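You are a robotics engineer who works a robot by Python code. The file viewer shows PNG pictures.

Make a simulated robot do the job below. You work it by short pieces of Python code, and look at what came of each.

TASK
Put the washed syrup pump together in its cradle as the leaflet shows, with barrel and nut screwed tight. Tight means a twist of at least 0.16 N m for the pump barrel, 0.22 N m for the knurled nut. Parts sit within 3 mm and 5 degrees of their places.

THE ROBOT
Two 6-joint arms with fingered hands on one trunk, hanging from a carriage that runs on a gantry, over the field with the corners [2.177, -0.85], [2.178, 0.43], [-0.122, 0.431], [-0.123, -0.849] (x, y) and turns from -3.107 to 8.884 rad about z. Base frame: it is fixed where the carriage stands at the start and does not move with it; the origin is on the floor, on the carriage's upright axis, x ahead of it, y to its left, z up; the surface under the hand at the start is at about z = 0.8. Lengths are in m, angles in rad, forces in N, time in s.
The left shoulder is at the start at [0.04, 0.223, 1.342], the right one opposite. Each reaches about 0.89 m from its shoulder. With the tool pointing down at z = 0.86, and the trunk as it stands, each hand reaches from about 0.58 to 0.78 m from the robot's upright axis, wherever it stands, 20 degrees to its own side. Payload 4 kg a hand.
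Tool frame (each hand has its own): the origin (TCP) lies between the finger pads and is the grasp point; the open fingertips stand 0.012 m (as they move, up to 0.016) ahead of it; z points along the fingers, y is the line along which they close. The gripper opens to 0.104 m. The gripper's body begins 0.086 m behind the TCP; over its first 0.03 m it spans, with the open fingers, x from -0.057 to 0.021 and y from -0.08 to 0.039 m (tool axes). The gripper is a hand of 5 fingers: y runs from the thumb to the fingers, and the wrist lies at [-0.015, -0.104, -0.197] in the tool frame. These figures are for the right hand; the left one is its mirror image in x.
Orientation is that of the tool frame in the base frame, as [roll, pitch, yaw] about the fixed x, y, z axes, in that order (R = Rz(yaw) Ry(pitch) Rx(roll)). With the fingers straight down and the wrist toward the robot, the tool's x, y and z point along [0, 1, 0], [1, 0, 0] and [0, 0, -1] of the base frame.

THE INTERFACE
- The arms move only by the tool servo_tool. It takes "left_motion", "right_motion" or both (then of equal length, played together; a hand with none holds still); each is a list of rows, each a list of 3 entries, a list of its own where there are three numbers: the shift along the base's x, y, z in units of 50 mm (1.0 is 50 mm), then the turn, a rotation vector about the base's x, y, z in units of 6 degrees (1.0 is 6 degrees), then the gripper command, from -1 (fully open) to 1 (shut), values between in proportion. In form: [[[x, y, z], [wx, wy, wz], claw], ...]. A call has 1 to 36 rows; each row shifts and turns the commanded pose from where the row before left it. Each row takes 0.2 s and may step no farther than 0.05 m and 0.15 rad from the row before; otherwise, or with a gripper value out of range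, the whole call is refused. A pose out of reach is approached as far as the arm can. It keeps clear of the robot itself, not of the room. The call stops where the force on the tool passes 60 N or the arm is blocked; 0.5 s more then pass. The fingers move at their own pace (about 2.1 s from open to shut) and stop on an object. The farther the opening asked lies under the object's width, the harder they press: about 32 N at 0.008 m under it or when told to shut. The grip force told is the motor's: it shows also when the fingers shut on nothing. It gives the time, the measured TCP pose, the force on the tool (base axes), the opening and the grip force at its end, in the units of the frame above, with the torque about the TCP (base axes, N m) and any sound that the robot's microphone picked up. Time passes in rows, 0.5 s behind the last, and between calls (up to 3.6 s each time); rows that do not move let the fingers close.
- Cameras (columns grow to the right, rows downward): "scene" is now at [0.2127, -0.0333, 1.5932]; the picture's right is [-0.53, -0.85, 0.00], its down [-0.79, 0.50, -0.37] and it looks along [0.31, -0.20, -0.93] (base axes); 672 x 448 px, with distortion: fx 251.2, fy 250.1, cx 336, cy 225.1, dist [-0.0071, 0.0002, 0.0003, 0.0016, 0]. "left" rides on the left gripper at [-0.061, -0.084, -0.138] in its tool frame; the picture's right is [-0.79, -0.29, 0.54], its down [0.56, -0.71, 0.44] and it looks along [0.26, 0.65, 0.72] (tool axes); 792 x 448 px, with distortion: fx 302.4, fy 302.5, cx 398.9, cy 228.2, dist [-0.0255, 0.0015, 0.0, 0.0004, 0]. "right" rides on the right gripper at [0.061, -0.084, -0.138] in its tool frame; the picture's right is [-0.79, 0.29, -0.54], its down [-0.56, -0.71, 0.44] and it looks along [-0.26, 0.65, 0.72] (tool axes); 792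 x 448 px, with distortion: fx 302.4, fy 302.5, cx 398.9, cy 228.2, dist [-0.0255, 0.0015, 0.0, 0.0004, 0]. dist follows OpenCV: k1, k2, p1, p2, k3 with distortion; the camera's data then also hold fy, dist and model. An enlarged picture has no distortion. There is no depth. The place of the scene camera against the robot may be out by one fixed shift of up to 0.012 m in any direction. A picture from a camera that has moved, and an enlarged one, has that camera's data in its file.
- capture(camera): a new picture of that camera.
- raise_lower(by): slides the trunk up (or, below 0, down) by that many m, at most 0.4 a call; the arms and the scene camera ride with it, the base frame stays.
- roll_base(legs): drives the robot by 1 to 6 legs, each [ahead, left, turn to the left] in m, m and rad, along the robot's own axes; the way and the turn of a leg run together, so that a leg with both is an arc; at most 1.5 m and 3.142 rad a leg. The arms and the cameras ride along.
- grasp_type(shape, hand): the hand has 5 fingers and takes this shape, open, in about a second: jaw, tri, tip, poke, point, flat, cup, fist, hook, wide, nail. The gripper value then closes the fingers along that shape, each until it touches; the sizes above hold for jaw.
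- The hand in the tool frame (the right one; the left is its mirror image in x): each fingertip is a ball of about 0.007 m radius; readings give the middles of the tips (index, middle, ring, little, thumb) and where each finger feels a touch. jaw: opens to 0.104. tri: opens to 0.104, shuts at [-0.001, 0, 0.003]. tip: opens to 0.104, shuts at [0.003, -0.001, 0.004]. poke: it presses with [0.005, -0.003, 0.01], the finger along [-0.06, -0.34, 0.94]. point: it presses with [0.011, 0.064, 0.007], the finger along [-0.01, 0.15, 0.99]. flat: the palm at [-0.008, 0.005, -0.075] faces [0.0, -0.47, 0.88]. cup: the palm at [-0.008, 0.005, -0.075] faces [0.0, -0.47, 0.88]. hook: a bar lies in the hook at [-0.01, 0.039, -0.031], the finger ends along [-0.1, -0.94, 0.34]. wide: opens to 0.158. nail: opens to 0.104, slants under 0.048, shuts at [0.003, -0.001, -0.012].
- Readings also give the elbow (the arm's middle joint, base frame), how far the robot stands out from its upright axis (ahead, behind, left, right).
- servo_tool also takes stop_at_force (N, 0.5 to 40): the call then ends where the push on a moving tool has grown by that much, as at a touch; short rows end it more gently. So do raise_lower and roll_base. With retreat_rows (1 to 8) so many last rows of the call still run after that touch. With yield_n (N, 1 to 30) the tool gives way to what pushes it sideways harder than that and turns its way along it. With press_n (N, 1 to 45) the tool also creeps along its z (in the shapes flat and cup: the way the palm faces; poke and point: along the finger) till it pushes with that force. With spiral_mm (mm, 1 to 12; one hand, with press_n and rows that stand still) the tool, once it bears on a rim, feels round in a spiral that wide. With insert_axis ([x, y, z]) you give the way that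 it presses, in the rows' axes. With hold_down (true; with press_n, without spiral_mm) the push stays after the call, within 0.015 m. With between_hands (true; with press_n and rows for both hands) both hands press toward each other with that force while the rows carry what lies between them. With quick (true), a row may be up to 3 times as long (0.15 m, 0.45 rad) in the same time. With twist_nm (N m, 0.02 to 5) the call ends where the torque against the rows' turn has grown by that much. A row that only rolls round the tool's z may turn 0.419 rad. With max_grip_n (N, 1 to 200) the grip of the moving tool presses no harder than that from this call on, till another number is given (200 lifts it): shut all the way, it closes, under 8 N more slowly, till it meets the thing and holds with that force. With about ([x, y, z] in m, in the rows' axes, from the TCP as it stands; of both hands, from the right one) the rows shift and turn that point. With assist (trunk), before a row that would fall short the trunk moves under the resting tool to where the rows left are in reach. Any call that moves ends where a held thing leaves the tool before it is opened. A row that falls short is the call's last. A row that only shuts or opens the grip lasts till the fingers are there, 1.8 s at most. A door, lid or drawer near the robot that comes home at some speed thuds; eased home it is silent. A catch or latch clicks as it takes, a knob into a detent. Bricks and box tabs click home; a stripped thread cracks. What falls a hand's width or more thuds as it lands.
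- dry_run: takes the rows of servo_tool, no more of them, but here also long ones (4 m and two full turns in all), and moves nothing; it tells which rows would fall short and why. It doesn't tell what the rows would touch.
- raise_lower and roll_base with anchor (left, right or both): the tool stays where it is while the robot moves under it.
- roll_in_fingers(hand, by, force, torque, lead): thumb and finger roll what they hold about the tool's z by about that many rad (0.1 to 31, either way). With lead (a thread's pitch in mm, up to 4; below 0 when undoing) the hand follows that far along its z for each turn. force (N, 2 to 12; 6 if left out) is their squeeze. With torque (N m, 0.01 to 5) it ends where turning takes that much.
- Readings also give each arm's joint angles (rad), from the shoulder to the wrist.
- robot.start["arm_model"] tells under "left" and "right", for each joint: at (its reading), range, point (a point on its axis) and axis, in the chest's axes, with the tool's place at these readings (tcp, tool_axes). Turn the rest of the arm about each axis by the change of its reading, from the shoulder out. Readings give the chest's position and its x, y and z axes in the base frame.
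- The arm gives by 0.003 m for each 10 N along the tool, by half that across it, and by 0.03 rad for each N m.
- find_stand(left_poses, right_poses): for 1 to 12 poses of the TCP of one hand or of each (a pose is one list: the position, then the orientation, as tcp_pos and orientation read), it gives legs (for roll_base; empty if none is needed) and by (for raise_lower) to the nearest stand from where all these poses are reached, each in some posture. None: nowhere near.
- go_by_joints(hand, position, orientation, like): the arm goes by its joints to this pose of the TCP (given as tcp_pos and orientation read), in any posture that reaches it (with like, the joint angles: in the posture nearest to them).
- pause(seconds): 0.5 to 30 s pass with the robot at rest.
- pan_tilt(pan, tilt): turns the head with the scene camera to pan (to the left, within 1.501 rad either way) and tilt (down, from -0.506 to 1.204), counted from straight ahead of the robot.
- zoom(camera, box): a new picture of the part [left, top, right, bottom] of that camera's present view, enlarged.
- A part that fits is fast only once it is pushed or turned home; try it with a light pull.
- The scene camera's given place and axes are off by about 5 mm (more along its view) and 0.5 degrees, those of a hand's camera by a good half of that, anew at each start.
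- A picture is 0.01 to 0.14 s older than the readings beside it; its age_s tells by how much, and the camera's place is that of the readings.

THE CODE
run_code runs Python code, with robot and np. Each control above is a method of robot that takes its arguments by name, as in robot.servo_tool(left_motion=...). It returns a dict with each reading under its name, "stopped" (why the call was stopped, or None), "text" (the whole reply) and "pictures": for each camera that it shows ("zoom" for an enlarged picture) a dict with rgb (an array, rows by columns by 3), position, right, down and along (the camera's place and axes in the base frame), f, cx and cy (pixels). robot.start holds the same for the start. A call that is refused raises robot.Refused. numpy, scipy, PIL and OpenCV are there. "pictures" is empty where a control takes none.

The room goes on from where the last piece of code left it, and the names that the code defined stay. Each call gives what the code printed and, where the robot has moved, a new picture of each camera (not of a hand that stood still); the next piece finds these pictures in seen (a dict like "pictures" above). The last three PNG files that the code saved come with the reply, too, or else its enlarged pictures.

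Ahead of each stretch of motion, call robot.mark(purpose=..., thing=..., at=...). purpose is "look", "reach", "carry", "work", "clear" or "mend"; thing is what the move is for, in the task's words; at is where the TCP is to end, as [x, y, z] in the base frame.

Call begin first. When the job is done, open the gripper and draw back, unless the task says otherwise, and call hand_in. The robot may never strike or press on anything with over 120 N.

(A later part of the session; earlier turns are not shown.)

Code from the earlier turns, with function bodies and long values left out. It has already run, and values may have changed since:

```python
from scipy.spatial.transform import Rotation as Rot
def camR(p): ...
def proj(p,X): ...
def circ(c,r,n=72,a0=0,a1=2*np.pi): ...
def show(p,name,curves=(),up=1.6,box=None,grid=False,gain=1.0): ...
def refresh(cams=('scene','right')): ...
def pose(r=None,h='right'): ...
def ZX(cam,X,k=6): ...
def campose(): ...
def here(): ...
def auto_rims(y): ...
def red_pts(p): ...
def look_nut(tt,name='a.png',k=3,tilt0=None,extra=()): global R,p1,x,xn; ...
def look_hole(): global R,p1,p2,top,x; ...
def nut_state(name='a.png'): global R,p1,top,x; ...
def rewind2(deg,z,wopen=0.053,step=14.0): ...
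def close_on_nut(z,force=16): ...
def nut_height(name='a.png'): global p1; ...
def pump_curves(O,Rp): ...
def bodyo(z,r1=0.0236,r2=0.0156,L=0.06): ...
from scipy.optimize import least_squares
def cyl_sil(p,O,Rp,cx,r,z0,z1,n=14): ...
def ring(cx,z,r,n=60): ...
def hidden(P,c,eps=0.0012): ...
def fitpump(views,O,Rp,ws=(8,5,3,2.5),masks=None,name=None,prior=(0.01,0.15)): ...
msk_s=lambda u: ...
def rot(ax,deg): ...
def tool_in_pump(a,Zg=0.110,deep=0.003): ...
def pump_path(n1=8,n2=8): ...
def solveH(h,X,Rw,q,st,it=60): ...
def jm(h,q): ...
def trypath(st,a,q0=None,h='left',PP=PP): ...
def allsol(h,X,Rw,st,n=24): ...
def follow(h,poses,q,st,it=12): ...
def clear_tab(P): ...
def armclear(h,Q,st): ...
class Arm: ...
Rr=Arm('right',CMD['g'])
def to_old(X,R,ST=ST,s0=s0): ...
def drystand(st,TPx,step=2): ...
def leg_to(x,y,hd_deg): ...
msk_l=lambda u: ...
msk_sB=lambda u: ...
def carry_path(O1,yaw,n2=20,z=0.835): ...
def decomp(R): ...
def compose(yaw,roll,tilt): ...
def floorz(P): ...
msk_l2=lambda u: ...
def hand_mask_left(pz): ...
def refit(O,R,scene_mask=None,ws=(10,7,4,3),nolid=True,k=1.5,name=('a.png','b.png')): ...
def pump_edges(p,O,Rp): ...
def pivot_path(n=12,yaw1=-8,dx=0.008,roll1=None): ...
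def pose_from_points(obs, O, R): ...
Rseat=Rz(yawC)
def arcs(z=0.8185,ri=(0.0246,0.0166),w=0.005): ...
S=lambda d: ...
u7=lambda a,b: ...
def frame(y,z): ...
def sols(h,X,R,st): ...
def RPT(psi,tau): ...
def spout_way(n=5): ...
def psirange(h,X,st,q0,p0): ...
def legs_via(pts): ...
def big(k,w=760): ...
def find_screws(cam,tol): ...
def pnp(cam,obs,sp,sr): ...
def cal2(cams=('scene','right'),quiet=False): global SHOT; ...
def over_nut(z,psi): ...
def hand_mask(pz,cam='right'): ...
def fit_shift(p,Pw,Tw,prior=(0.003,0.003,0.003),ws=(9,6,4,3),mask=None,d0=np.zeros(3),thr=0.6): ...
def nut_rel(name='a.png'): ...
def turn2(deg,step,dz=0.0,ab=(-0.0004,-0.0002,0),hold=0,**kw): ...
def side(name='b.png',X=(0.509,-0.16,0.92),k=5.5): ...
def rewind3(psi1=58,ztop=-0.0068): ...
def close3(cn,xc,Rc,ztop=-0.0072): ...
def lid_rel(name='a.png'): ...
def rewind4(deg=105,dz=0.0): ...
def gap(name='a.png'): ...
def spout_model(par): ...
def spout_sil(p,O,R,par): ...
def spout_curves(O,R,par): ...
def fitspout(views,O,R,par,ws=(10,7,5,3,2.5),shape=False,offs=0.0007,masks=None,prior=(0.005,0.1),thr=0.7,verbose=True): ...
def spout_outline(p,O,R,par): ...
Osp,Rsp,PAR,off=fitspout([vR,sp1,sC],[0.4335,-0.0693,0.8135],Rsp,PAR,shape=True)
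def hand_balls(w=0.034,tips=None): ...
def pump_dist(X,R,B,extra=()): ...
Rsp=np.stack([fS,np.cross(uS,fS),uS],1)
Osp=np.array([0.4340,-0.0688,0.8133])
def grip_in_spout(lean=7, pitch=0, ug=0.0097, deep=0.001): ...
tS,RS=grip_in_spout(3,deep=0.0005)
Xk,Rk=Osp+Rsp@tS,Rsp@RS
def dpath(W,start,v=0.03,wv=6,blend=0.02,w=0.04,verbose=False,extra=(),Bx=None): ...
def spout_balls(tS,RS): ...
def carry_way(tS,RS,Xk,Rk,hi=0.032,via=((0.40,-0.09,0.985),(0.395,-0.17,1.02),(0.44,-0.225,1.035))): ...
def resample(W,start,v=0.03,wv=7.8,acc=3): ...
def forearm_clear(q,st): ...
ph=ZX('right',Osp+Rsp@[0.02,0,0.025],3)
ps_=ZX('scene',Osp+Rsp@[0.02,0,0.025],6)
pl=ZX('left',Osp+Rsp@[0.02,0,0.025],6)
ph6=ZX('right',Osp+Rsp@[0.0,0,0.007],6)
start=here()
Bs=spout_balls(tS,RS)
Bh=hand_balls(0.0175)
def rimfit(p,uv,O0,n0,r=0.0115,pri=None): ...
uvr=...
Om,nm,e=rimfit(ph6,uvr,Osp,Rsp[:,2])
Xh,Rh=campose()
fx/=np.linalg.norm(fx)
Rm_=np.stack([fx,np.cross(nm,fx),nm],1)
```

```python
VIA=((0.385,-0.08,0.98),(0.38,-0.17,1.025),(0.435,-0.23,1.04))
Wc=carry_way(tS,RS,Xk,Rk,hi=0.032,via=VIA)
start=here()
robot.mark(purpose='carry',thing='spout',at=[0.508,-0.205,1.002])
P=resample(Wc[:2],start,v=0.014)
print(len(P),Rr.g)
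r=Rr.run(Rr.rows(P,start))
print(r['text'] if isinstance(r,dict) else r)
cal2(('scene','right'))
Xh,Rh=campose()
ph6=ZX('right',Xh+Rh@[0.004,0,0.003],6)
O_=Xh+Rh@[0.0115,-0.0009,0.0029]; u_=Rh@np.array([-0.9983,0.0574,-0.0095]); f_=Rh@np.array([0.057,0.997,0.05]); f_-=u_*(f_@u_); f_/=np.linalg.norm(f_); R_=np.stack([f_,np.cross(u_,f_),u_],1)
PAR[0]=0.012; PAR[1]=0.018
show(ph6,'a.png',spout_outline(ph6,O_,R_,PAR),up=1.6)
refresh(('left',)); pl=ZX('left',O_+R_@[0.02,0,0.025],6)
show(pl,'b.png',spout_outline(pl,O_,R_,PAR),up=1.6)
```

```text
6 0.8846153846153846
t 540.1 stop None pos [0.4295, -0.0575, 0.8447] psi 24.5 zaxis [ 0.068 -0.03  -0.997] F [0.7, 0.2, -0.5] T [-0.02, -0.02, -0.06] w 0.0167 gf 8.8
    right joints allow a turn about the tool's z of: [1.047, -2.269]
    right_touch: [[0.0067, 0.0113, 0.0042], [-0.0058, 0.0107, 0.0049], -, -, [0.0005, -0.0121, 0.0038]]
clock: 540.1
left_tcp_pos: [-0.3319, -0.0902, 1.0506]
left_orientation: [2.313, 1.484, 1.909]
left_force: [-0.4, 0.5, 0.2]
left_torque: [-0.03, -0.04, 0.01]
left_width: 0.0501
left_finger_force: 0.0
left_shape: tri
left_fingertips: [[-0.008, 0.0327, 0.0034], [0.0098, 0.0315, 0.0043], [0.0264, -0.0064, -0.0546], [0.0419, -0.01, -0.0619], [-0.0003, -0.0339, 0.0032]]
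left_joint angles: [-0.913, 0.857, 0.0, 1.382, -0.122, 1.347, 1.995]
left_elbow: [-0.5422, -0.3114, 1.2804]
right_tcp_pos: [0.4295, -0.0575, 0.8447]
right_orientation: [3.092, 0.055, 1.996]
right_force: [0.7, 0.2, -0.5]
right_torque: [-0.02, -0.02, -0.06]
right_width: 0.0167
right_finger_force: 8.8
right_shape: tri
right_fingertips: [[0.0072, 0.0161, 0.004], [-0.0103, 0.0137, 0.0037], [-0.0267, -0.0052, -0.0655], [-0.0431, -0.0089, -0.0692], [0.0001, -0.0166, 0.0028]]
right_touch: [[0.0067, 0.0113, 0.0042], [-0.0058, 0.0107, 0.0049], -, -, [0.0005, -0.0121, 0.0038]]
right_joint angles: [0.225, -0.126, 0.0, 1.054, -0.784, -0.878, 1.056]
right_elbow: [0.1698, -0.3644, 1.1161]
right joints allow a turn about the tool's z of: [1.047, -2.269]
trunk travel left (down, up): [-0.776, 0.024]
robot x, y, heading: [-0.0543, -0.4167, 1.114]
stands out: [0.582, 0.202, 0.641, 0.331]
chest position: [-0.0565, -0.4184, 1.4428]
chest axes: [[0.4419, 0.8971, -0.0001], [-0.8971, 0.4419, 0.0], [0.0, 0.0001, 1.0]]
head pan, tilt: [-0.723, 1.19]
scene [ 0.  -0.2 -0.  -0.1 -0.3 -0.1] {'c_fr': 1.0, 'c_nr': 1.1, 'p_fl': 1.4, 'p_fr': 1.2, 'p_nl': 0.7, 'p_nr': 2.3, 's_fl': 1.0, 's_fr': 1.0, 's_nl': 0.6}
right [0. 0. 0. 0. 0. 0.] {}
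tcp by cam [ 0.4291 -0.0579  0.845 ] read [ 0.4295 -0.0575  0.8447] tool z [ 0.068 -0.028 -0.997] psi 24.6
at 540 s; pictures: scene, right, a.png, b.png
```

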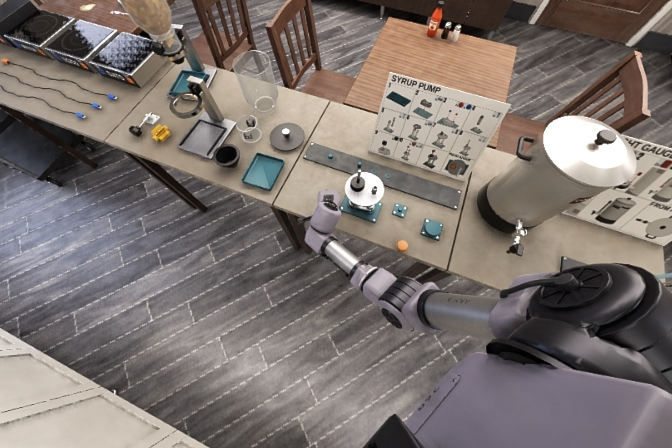

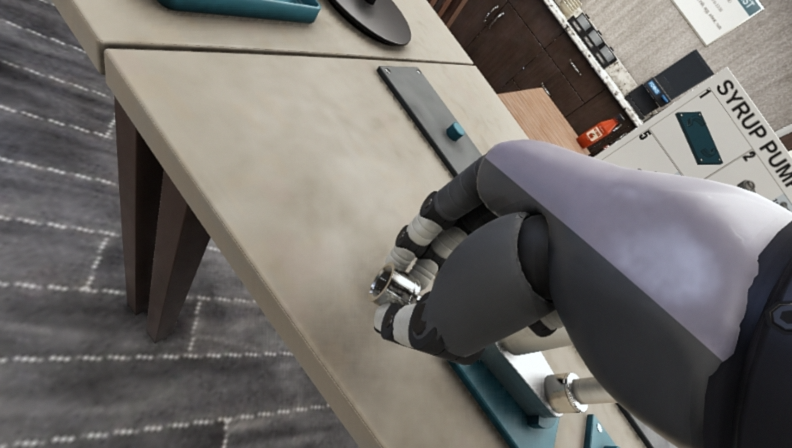

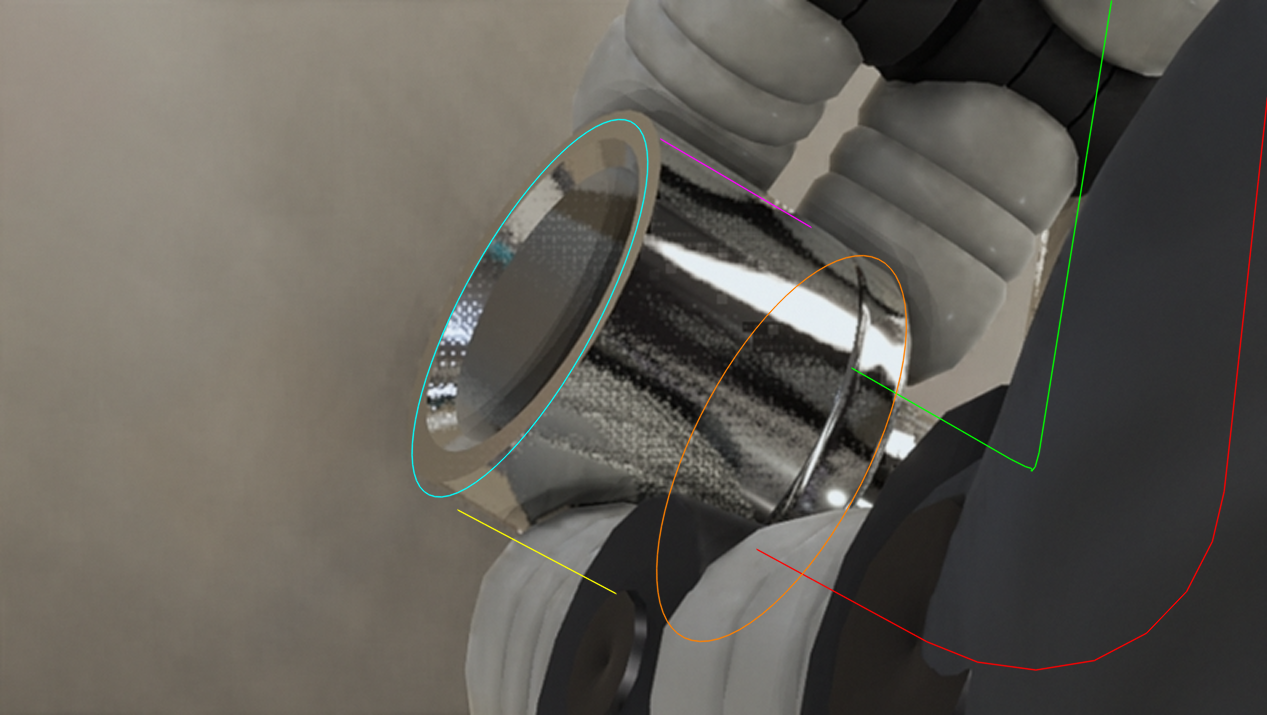

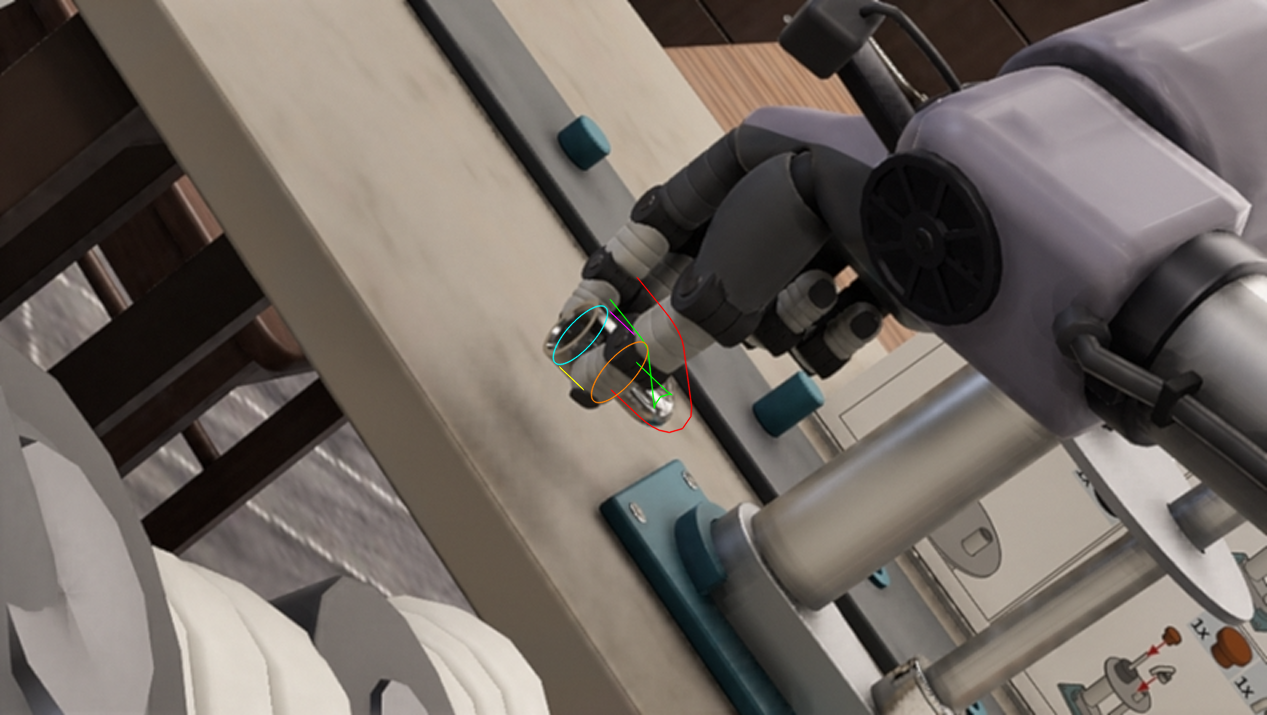

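```python
def inhand(Ot,u,f):
    u=np.array(u,float); u/=np.linalg.norm(u); f=np.array(f,float); f-=u*(f@u); f/=np.linalg.norm(f); Rt=np.stack([f,np.cross(u,f),u],1); return -Rt.T@np.array(Ot),Rt.T
tS2,RS2=inhand([0.011,-0.0004,0.0029],[-0.999,0.03,-0.005],[0.03,0.998,0.052])
print(tS2,RS2)
Wc=carry_way(tS2,RS2,Xk,Rk,hi=0.030,via=VIA)
start=here(); P=resample(Wc[2:],start)
Bs=spout_balls(tS2,RS2)
print(len(P),[round(pump_dist(X,R,Bs)[0]*1000) for X,R in P],[round(pump_dist(X,R,Bh)[0]*1000) for X,R in P])
ok=Rr.run(Rr.rows(P,start),dry=True)
if ok:
    r=Rr.run(Rr.rows(P,start))
    cal2(('scene','right'))
    Xh,Rh=campose(); O_=Xh-Rh@RS2.T@tS2; R_=Rh@RS2.T; print(O_,R_)
    ris=[circ([0.508,-0.2038,0.9755],0.008)]
    ph6=ZX('right',O_+[0,0,-0.003],4); show(ph6,'a.png',spout_outline(ph6,O_,R_,PAR)+ris,up=1.6)
    ps_=ZX('scene',O_+R_@[0.02,0,0.015],6); show(ps_,'b.png',spout_outline(ps_,O_,R_,PAR)+ris,up=1.6)
    refresh(('left',)); pl=ZX('left',O_+R_@[0.0,0,0.0],6); show(pl,'c.png',spout_outline(pl,O_,R_,PAR)+ris,up=1.6)
```

```text
[-0.0001  0.0028  0.011 ] [[ 0.0297  0.9982  0.052 ]
 [ 0.0066  0.0518 -0.9986]
 [-0.9995  0.03   -0.005 ]]
31 [56, 60, 62, 53, 46, 40, 35, 31, 30, 30, 31, 34, 37, 44, 51, 60, 69, 77, 85, 85, 86, 87, 86, 84, 77, 64, 49, 32, 19, 12, 9] [18, 21, 27, 26, 26, 29, 34, 40, 44, 49, 47, 43, 43, 48, 54, 55, 58, 62, 68, 74, 79, 83, 83, 82, 78, 68, 53, 38, 27, 17, 13]
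31 rows every row is in reach
t 546.7 stop None pos [0.5068, -0.2054, 1.0018] psi -176.4 zaxis [-0.063  0.998 -0.003] F [0.0, 0.3, -1.1] T [0.02, -0.05, 0.01] w 0.0166 gf 8.7
    right joints allow a turn about the tool's z of: [0.349, -2.269]
    right_touch: [[0.006, 0.0121, 0.0042], [-0.007, 0.011, 0.0037], -, -, [0.0008, -0.0107, 0.0032]]
scene [-0.1 -0.2 -0.  -0.  -0.3 -0.2] {'c_fr': 1.2, 'c_nl': 0.6, 'c_nr': 1.0, 'p_fl': 1.2, 'p_fr': 0.6, 'p_nl': 1.3, 'p_nr': 0.5, 's_fl': 1.1, 's_fr': 0.8, 's_nl': 0.7}
right [0. 0. 0. 0. 0. 0.] {}
tcp by cam [ 0.5078 -0.2057  1.0024] read [ 0.5068 -0.2054  1.0018] tool z [-0.062  0.998 -0.003] psi -176.5
[ 0.5078 -0.2028  0.9914] [[-0.9999  0.0099 -0.0038]
 [-0.0099 -0.9999 -0.0027]
 [-0.0038 -0.0026  1.    ]]
at 547 s; pictures: scene, right, a.png, b.png, c.png
```

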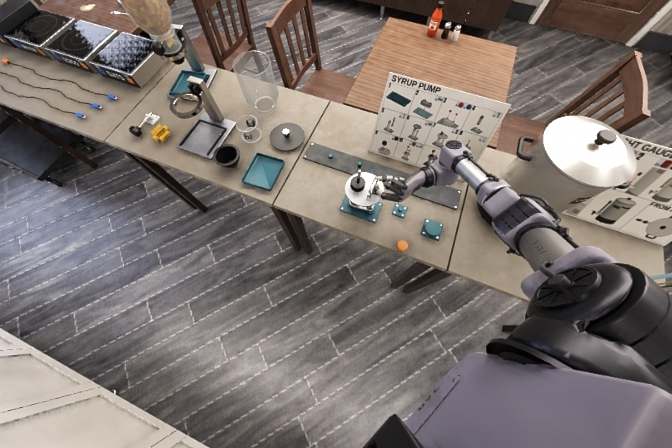

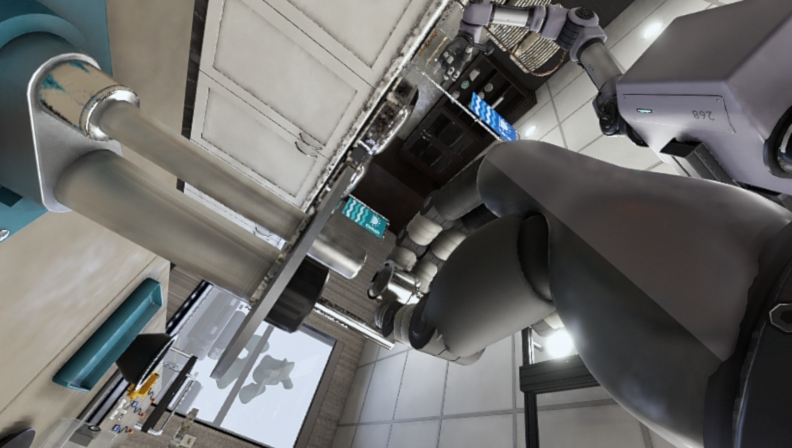

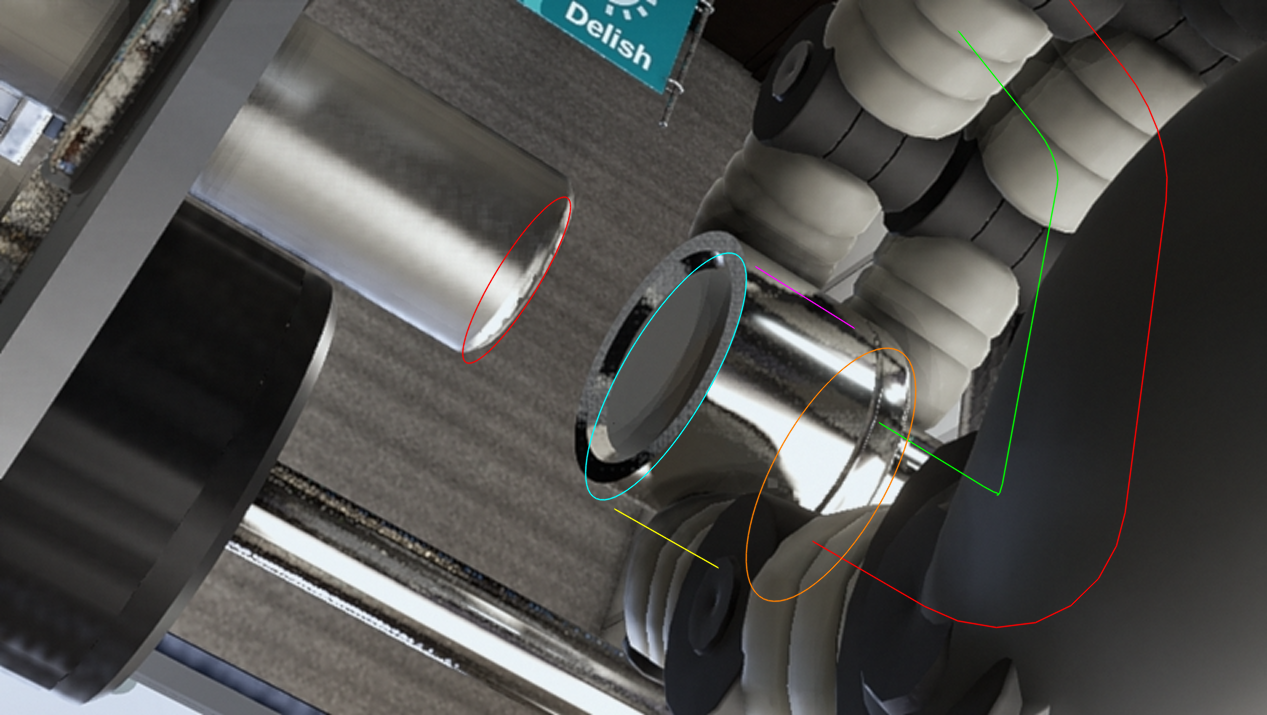

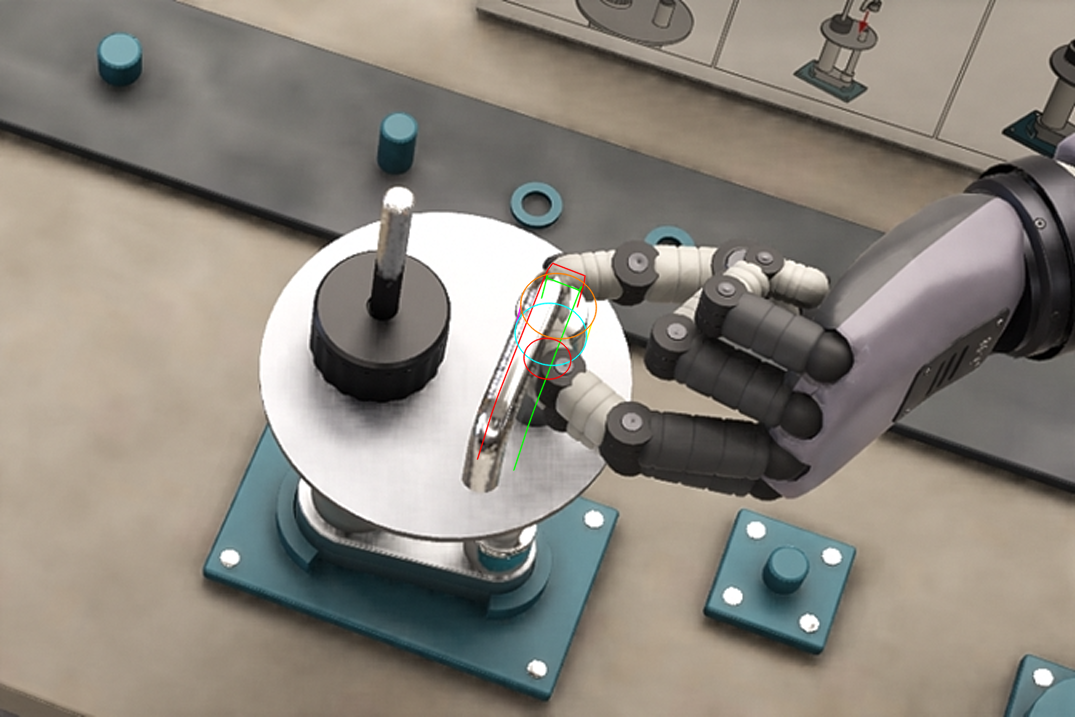

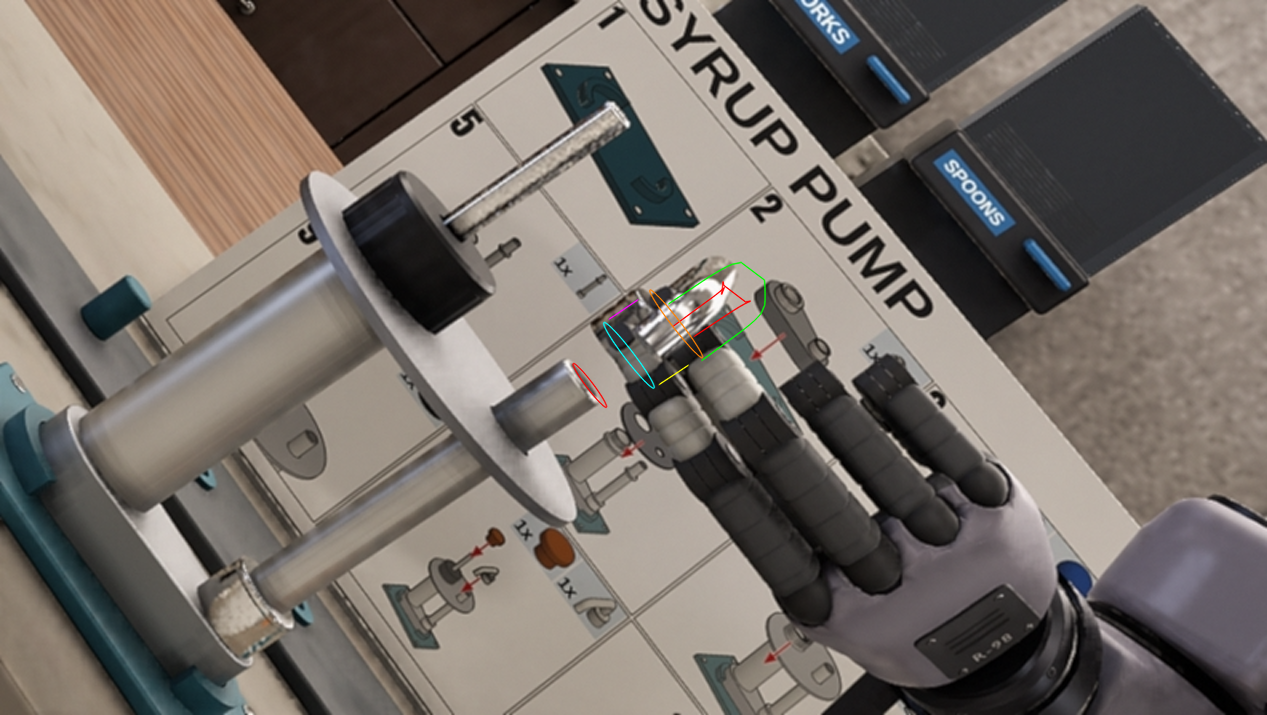

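```python
ph6=ZX('right',O_+[0,0,-0.004],6); show(ph6,'a.png',[],up=1.6)
ps_=ZX('scene',O_+R_@[0.02,0,0.015],6); pl=ZX('left',O_+R_@[0.0,0,0.01],6)
def crop(p,X,w,h,up,name,curves=(),gain=1.0):
    u=proj(p,np.array(X)).ravel(); l=int(max(0,u[0]-w/2)); t=int(max(0,u[1]-h/2)); box=(l,t,l+w,t+h); show(p,name,curves,up=up,box=box,gain=gain); return box
bs=crop(ps_,O_+R_@[0.03,0,0.02],200,200,5,'b.png'); bl=crop(pl,O_+R_@[0.0,0,0.012],200,200,5,'c.png'); print(bs,bl)
```

```text
(231, 135, 431, 335) (295, 119, 495, 319)
at 547 s; pictures: a.png, b.png, c.png
```

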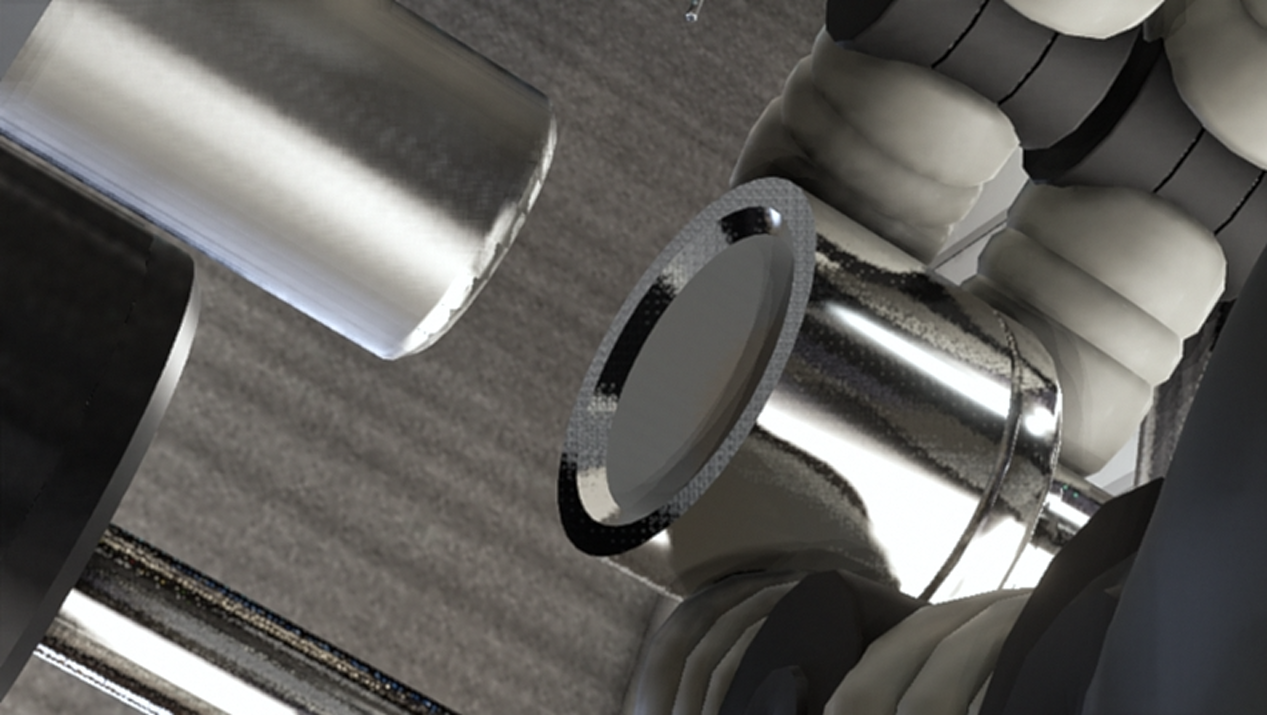

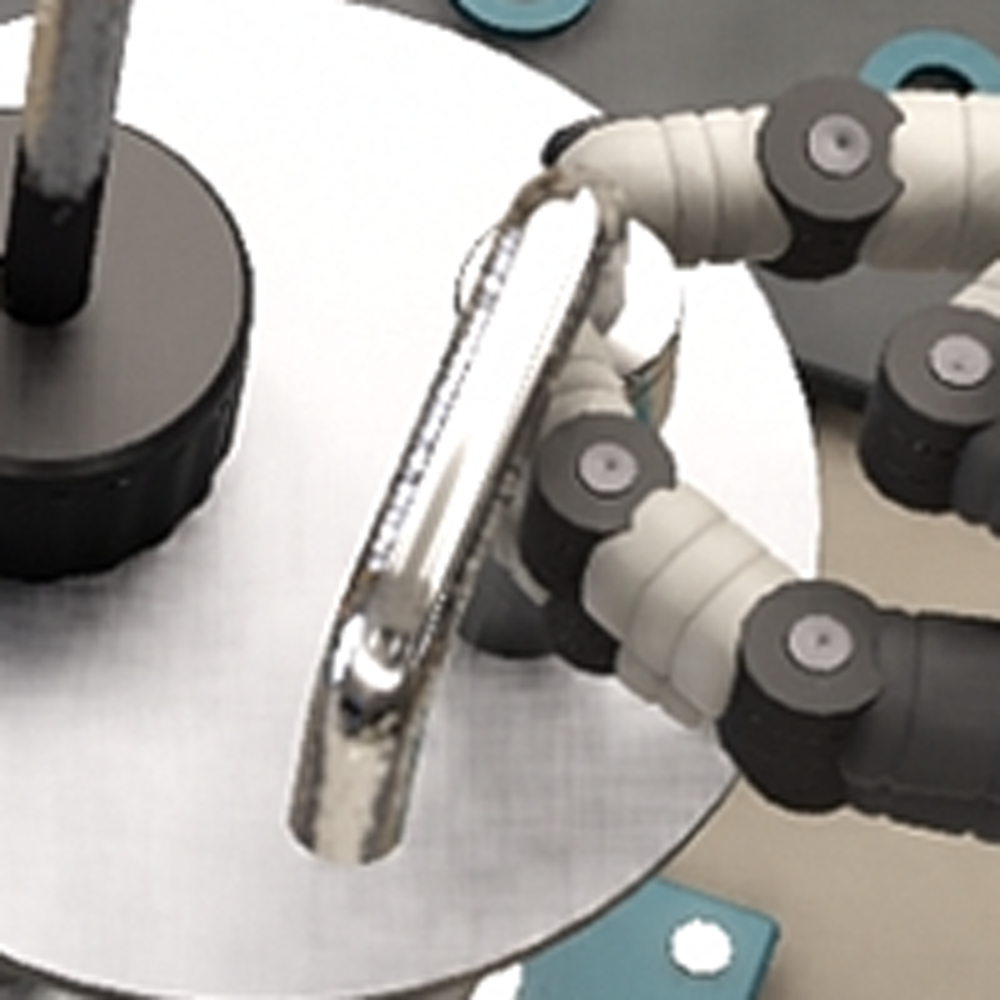

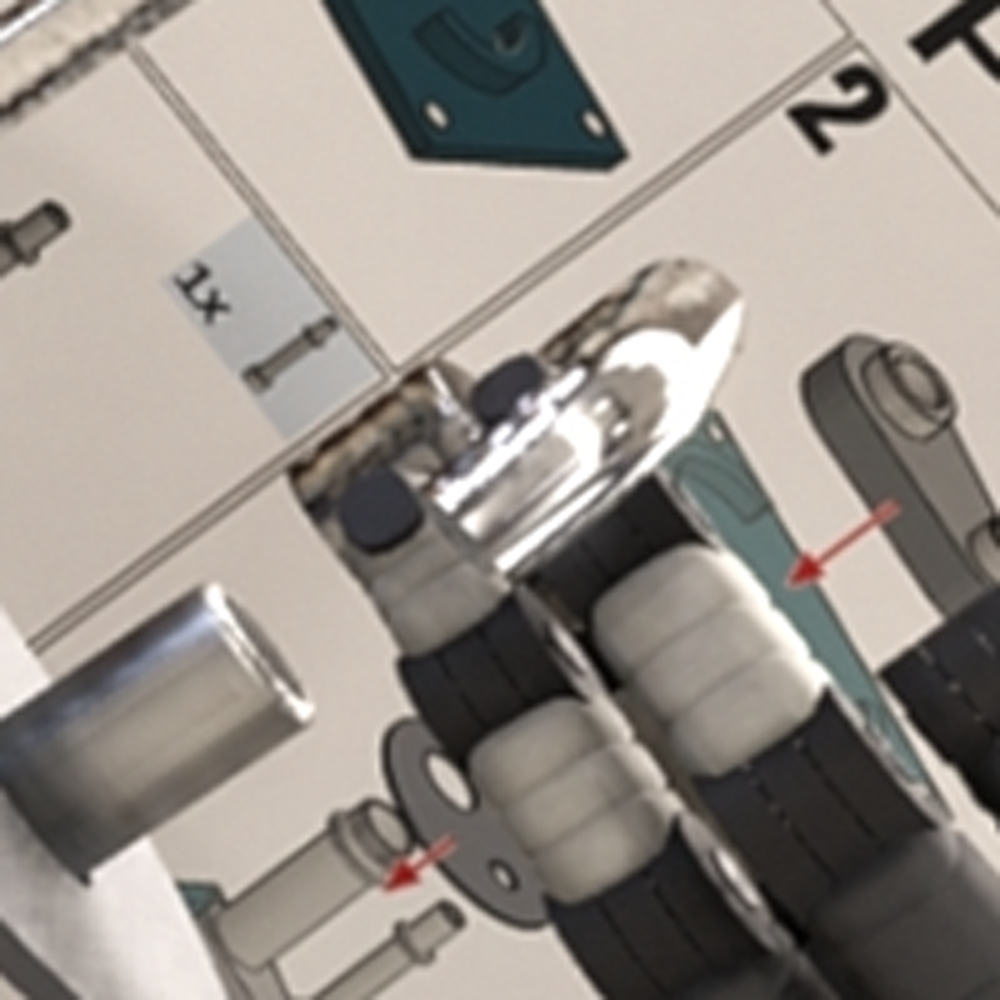

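```python
def pdist(U,uv):
    A=U[:-1]; B=U[1:]; d=B-A; t=np.clip(((uv[:,None]-A[None])*d[None]).sum(2)/((d*d).sum(1)[None]+1e-12),0,1); Q=A[None]+t[...,None]*d[None]; e=uv[:,None]-Q; n=np.linalg.norm(e,axis=2); i=n.argmin(1); k=np.arange(len(uv))
    s=np.sign(e[k,i,0]*d[i,1]-e[k,i,1]*d[i,0]); return n[k,i]*s
def cylsil(p,O,u,r,a,b):
    c=np.array(p['position'])-O; cp=c-u*(c@u); D=np.linalg.norm(cp); e1=cp/D; e2=np.cross(u,e1); ca=r/D; sa=np.sqrt(1-ca*ca)
    return [np.array([O+u*h+r*(ca*e1+s*sa*e2) for h in(a,b)]) for s in(1,-1)]
def circ3(O,u,r,n=121):
    a=np.cross(u,[1,0.2,0.1]); a/=np.linalg.norm(a); b=np.cross(u,a); t=np.linspace(0,2*np.pi,n); return O+r*(np.outer(np.cos(t),a)+np.outer(np.sin(t),b))
def tubesil(p,O,R,par):
    C=spout_model(par)@R.T+O; T=np.gradient(C,axis=0); T/=np.linalg.norm(T,axis=1)[:,None]; N=np.cross(T,np.array(p['position'])-C); N/=np.linalg.norm(N,axis=1)[:,None]; return [C+par[2]*N,C-par[2]*N],C,T
def near(p,curves,uv):
    d=np.array([pdist(proj(p,c),uv) for c in curves]); return d[abs(d).argmin(0),np.arange(len(uv))]
UP=lambda pts,up,box=(0,0):(np.array(pts,float)+0.5)/up-0.5+np.array(box[:2])
OBS={'h':(ph6,dict(rim=UP([(775,177),(745,184),(715,203),(680,240),(640,292),(605,352),(578,410),(561,465),(558,505),(566,537),(597,556),(630,549),(672,522),(716,478),(755,425),(785,368),(806,310),(815,255),(812,210),(798,185)],1.6),
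     sock=UP([(830,207),(880,238),(930,270),(975,298),(610,562),(670,596)],1.6),ris=UP([(400,3),(470,48),(545,95),(200,252),(300,308),(385,357),(10,142),(100,194)],1.6),rtop=UP([(545,180),(520,233),(490,282),(460,318)],1.6))),
 's':(ps_,dict(tube=UP([(490,270),(450,362),(410,450),(370,542),(330,640),(305,730),(292,800),(575,335),(535,415),(445,655),(418,750),(405,830)],5,bs),end=UP([(345,865)],5,bs),top=UP([(455,300),(683,300),(470,250)],5,bs))),
 'l':(pl,dict(ris=UP([(10,715),(110,650),(205,588),(95,875),(200,800),(305,722)],5,bl),rtop=UP([(255,612),(290,660)],5,bl),sock=UP([(290,468),(350,425),(420,372)],5,bl),rim=UP([(300,500),(320,535),(360,590)],5,bl),tube=UP([(545,345),(600,303),(650,268),(505,578),(580,528),(650,477)],5,bl)))}
def curves_for(p,k,O,R,par,Rt,rr):
    u=R[:,2]; Z=np.array([0,0,1.])
    if k=='rim': return [circ3(O,u,par[0])]
    if k=='top': return [circ3(O+u*0.0175,u,par[0])]
    if k=='sock': return cylsil(p,O,u,par[0],-0.002,0.02)
    if k=='ris': return cylsil(p,Rt,Z,rr,-0.04,0.002)
    if k=='rtop': return [circ3(Rt,Z,rr-0.0008)]
    cs,C,T=tubesil(p,O,R,par)
    if k=='tube': return cs
    if k=='end': return [circ3(C[-1],T[-1],par[2])]
def fitall(OBS,O0,R0,Rt0=np.array([0.508,-0.2038,0.9755]),offs={'h':0.001,'s':0.0005,'l':0.003}):
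    keys=list(OBS)
    def un(x):
        par=PAR.copy(); par[0]+=x[9]; par[2]+=x[11]; par[5]+=x[12]
        return O0+x[:3],Rot.from_rotvec(x[3:6]).as_matrix()@R0,Rt0+x[6:9],par,0.008+x[10],dict(zip(keys,x[13:].reshape(-1,3)))
    def res(x,det=False):
        O,R,Rt,par,rr,off=un(x); r=[]; D={}
        for v in keys:
            p,ob=OBS[v]; mm=np.linalg.norm(O0-p['position'])/p['f']*1000
            for k,uv in ob.items():
                e=near(p,curves_for(p,k,O+off[v],R,par,Rt+off[v],rr),uv); r.append(e/(0.7 if v=='h' else 0.5)); D[v+k]=(e*mm).round(2)
            r.append(off[v]/offs[v])
        r.append(x[6:9]/0.0007); r.append(x[9:13]/[0.0002,0.0002,0.0002,0.002])
        return D if det else np.concatenate(r)
    n=13+3*len(keys); s=least_squares(res,np.zeros(n),x_scale=[1e-3]*3+[0.02]*3+[1e-3]*(n-6),loss='soft_l1'); O,R,Rt,par,rr,off=un(s.x)
    C=np.linalg.inv(s.jac.T@s.jac); J=np.zeros((3,n)); J[:,:3]=np.eye(3); J[:,6:9]=-np.eye(3)
    print('O',O.round(4),'riser',Rt.round(4),'O-riser mm',((O-Rt)*1000).round(2),'+-',(np.sqrt(np.diag(J@C@J.T))*1000).round(2)); print('u',R[:,2].round(3),'f',R[:,0].round(3),'sd deg',np.degrees(np.sqrt(np.diag(C)[3:6])).round(2),'par',par.round(4),'rr',round(rr,4),{k:(v*1000).round(1) for k,v in off.items()}); print(res(s.x,True))
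    return O,R,Rt,par,rr,off
O1,R1,Rt1,par1,rr1,off1=fitall(OBS,O_+[0,0.001,-0.001],rot([1,0,0],-4)@R_)
allc=lambda p,v:sum([curves_for(p,k,O1+off1[v],R1,par1,Rt1+off1[v],rr1) for k in('rim','sock','top','ris','rtop','tube','end')],[])
show(ph6,'a.png',allc(ph6,'h'),up=1.6); show(ps_,'b.png',allc(ps_,'s'),up=5,box=bs); show(pl,'c.png',allc(pl,'l'),up=5,box=bl)
```

```text
O [ 0.5075 -0.2031  0.9896] riser [ 0.5081 -0.2043  0.9752] O-riser mm [-0.64  1.2  14.41] +- [0.16 0.22 0.15]
u [-0.077  0.08   0.994] f [-0.997  0.013 -0.078] sd deg [0.2  0.22 0.2 ] par [0.0118 0.018  0.0056 0.0437 0.0111 0.0589 1.1257 0.0215] rr 0.0084 {'h': array([ 0.6, -2.2, -0.1]), 's': array([-0.2, -0. , -0.1]), 'l': array([ 3.3,  2.1, -0.9])}
{'hrim': array([ 0.13,  0.1 ,  0.04, -0.2 , -0.26, -0.27, -0.12,  0.08,  0.17,  0.22,  0.06, -0.03, -0.04,  0.  ,  0.07,  0.05,  0.02, -0.07, -0.01,  0.11]), 'hsock': array([-0.01, -0.01, -0.06, -0.07,  0.14,  0.05]), 'hris': array([ 0.05, -0.01, -0.01, -0.04,  0.09,  0.13, -0.1 , -0.06]), 'hrtop': array([-0.05,  0.01,  0.05, -0.05]), 'stube': array([ 0.81,  0.63,  0.29,  0.11, -0.06, -0.23, -0.07, -0.06, -0.79,  0.02,  0.05,  0.56]), 'send': array([-0.01]), 'stop': array([-0.3 ,  0.12, -0.53]), 'lris': array([ 0.06, -0.17, -0.36, -0.32,  0.15,  0.9 ]), 'lrtop': array([-0.58, -0.37]), 'lsock': array([ 0.07, -0.39, -0.68]), 'lrim': array([ 0.15, -0.11, -0.57]), 'ltube': array([ 0.34,  0.18,  0.04, -2.5 , -0.35,  0.34])}
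at 547 s; pictures: a.png, b.png, c.png
```

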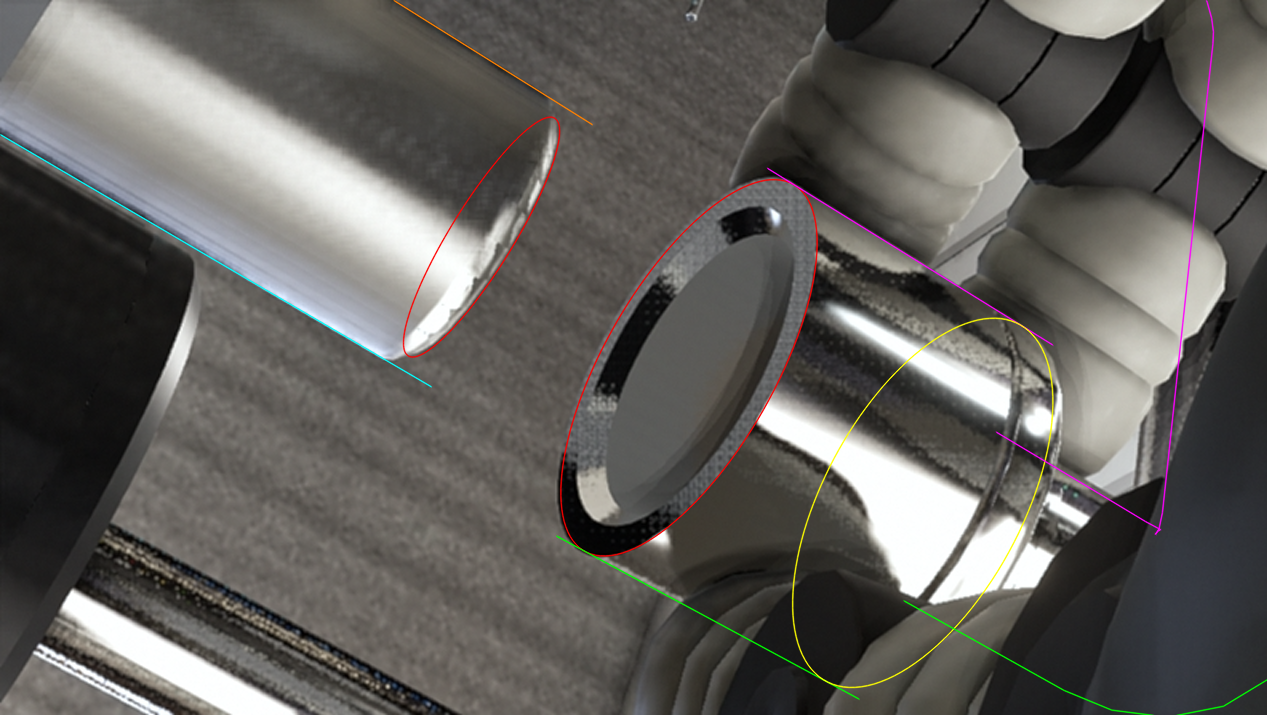

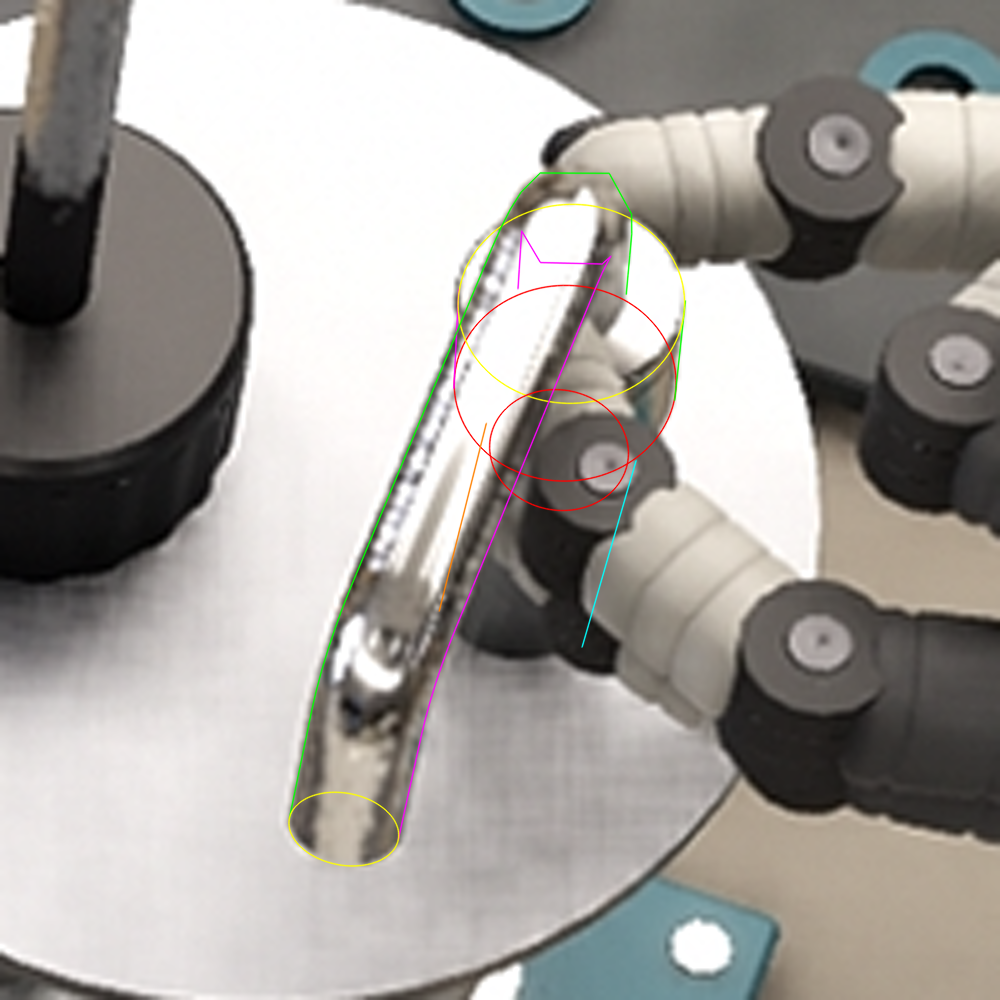

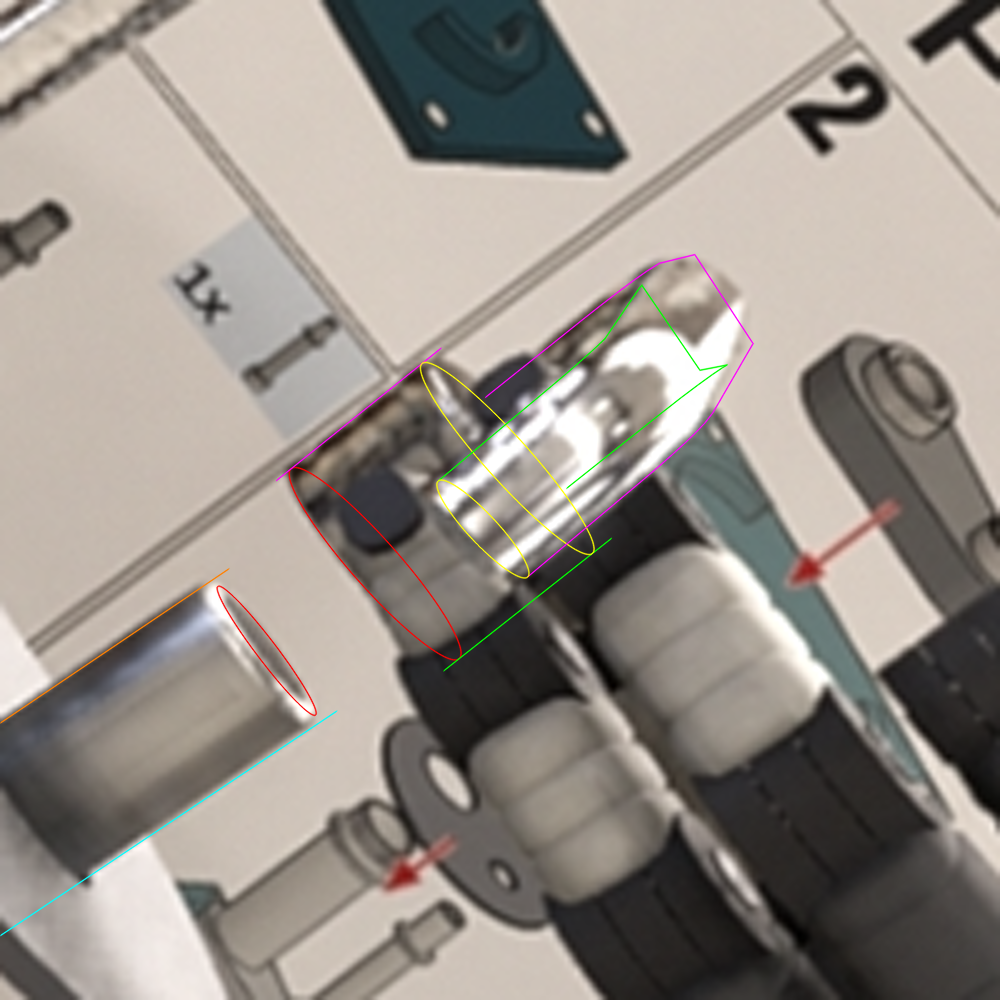

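```python
print(Rseat.round(4))
RF2=frame_=np.stack([np.array([-1,0.006,0]),np.cross([0,0,1],[-1,0.006,0]),[0,0,1]],1); RF2/=np.linalg.norm(RF2,axis=0)
Rc_=RF2@R1.T; print(np.degrees(Rot.from_matrix(Rc_).as_rotvec()))
start=here(); Xh,Rh=campose()
Ot=(O1+off1['h']*0.5-Xh)@Rh; print('mouth in tool',Ot)
arm=Rh@Ot
Xg=start[0]+(Rt1+[0,0,0.003]-O1)+arm-Rc_@arm; Rg=Rc_@start[1]
print(Xg,Rg, pump_dist(Xg-[0,0,0.018],Rg,Bh))
P=resample([(Xg,Rg)],start,v=0.004,wv=2,acc=1); print(len(P))
if Rr.run(Rr.rows(P,start),dry=True):
    robot.mark(purpose='carry',thing='spout',at=Xg.round(4).tolist())
    r=Rr.run(Rr.rows(P,start))
    cal2(('scene','right')); refresh(('left',))
    O_=Rt1+[0,0,0.003]; R_=RF2
    ph6=ZX('right',O_+[0,0,0.002],6); ps_=ZX('scene',O_+R_@[0.02,0,0.015],6); pl=ZX('left',O_+R_@[0.0,0,0.01],6)
    allc=lambda p,v,O,R,Rt,ks=('rim','sock','top','ris','rtop','tube','end'):sum([curves_for(p,k,O+off1[v],R,par1,Rt+off1[v],rr1) for k in ks],[])
    show(ph6,'a.png',allc(ph6,'h',O_,R_,Rt1,('rim','sock','ris')),up=1.6)
    bs=crop(ps_,O_+R_@[0.03,0,0.02],200,200,5,'b.png',allc(ps_,'s',O_,R_,Rt1,('top','tube','end'))); bl=crop(pl,O_+R_@[0.0,0,0.012],200,200,5,'c.png',allc(pl,'l',O_,R_,Rt1,('rim','sock','ris','end'))); print(bs,bl)
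```

```text
[[-0.0003  1.      0.    ]
 [-1.     -0.0003 -0.    ]
 [-0.      0.      1.    ]]
[4.547  4.4412 0.5799]
mouth in tool [ 0.0129 -0.0004  0.0015]
[ 0.5095 -0.2079  0.9908] [[-0.1028 -0.9923 -0.0697]
 [ 0.0742 -0.0775  0.9942]
 [-0.9919  0.097   0.0816]] (np.float64(0.0007146830010491684), 1, array([ 0.   , -0.016,  0.003]), np.float64(0.06410593722436764))
5
5 rows every row is in reach
t 548.0 stop None pos [0.5076, -0.2067, 0.9899] psi -176.0 zaxis [-0.062  0.995  0.078] F [-0.4, -0.6, -0.5] T [0.01, -0.01, 0.01] w 0.0166 gf 8.6
    right joints allow a turn about the tool's z of: [0.0, -2.443]
    right_touch: [[0.0062, 0.0128, 0.0041], [-0.007, 0.0101, 0.0042], -, -, [0.001, -0.011, 0.003]]
scene [ 0.1 -0.   0.1  0.2 -0.2 -0.1] {'c_fr': 1.3, 'c_nl': 0.6, 'c_nr': 0.4, 'p_fl': 0.9, 'p_fr': 0.7, 'p_nl': 0.8, 'p_nr': 0.2, 's_fl': 0.6, 's_fr': 0.9, 's_nl': 0.3}
right [0. 0. 0. 0. 0. 0.] {}
tcp by cam [ 0.5092 -0.2067  0.9907] read [ 0.5076 -0.2067  0.9899] tool z [-0.063  0.995  0.075] psi -175.9
(230, 134, 430, 334) (295, 119, 495, 319)
at 548 s; pictures: scene, right, a.png, b.png, c.png
```

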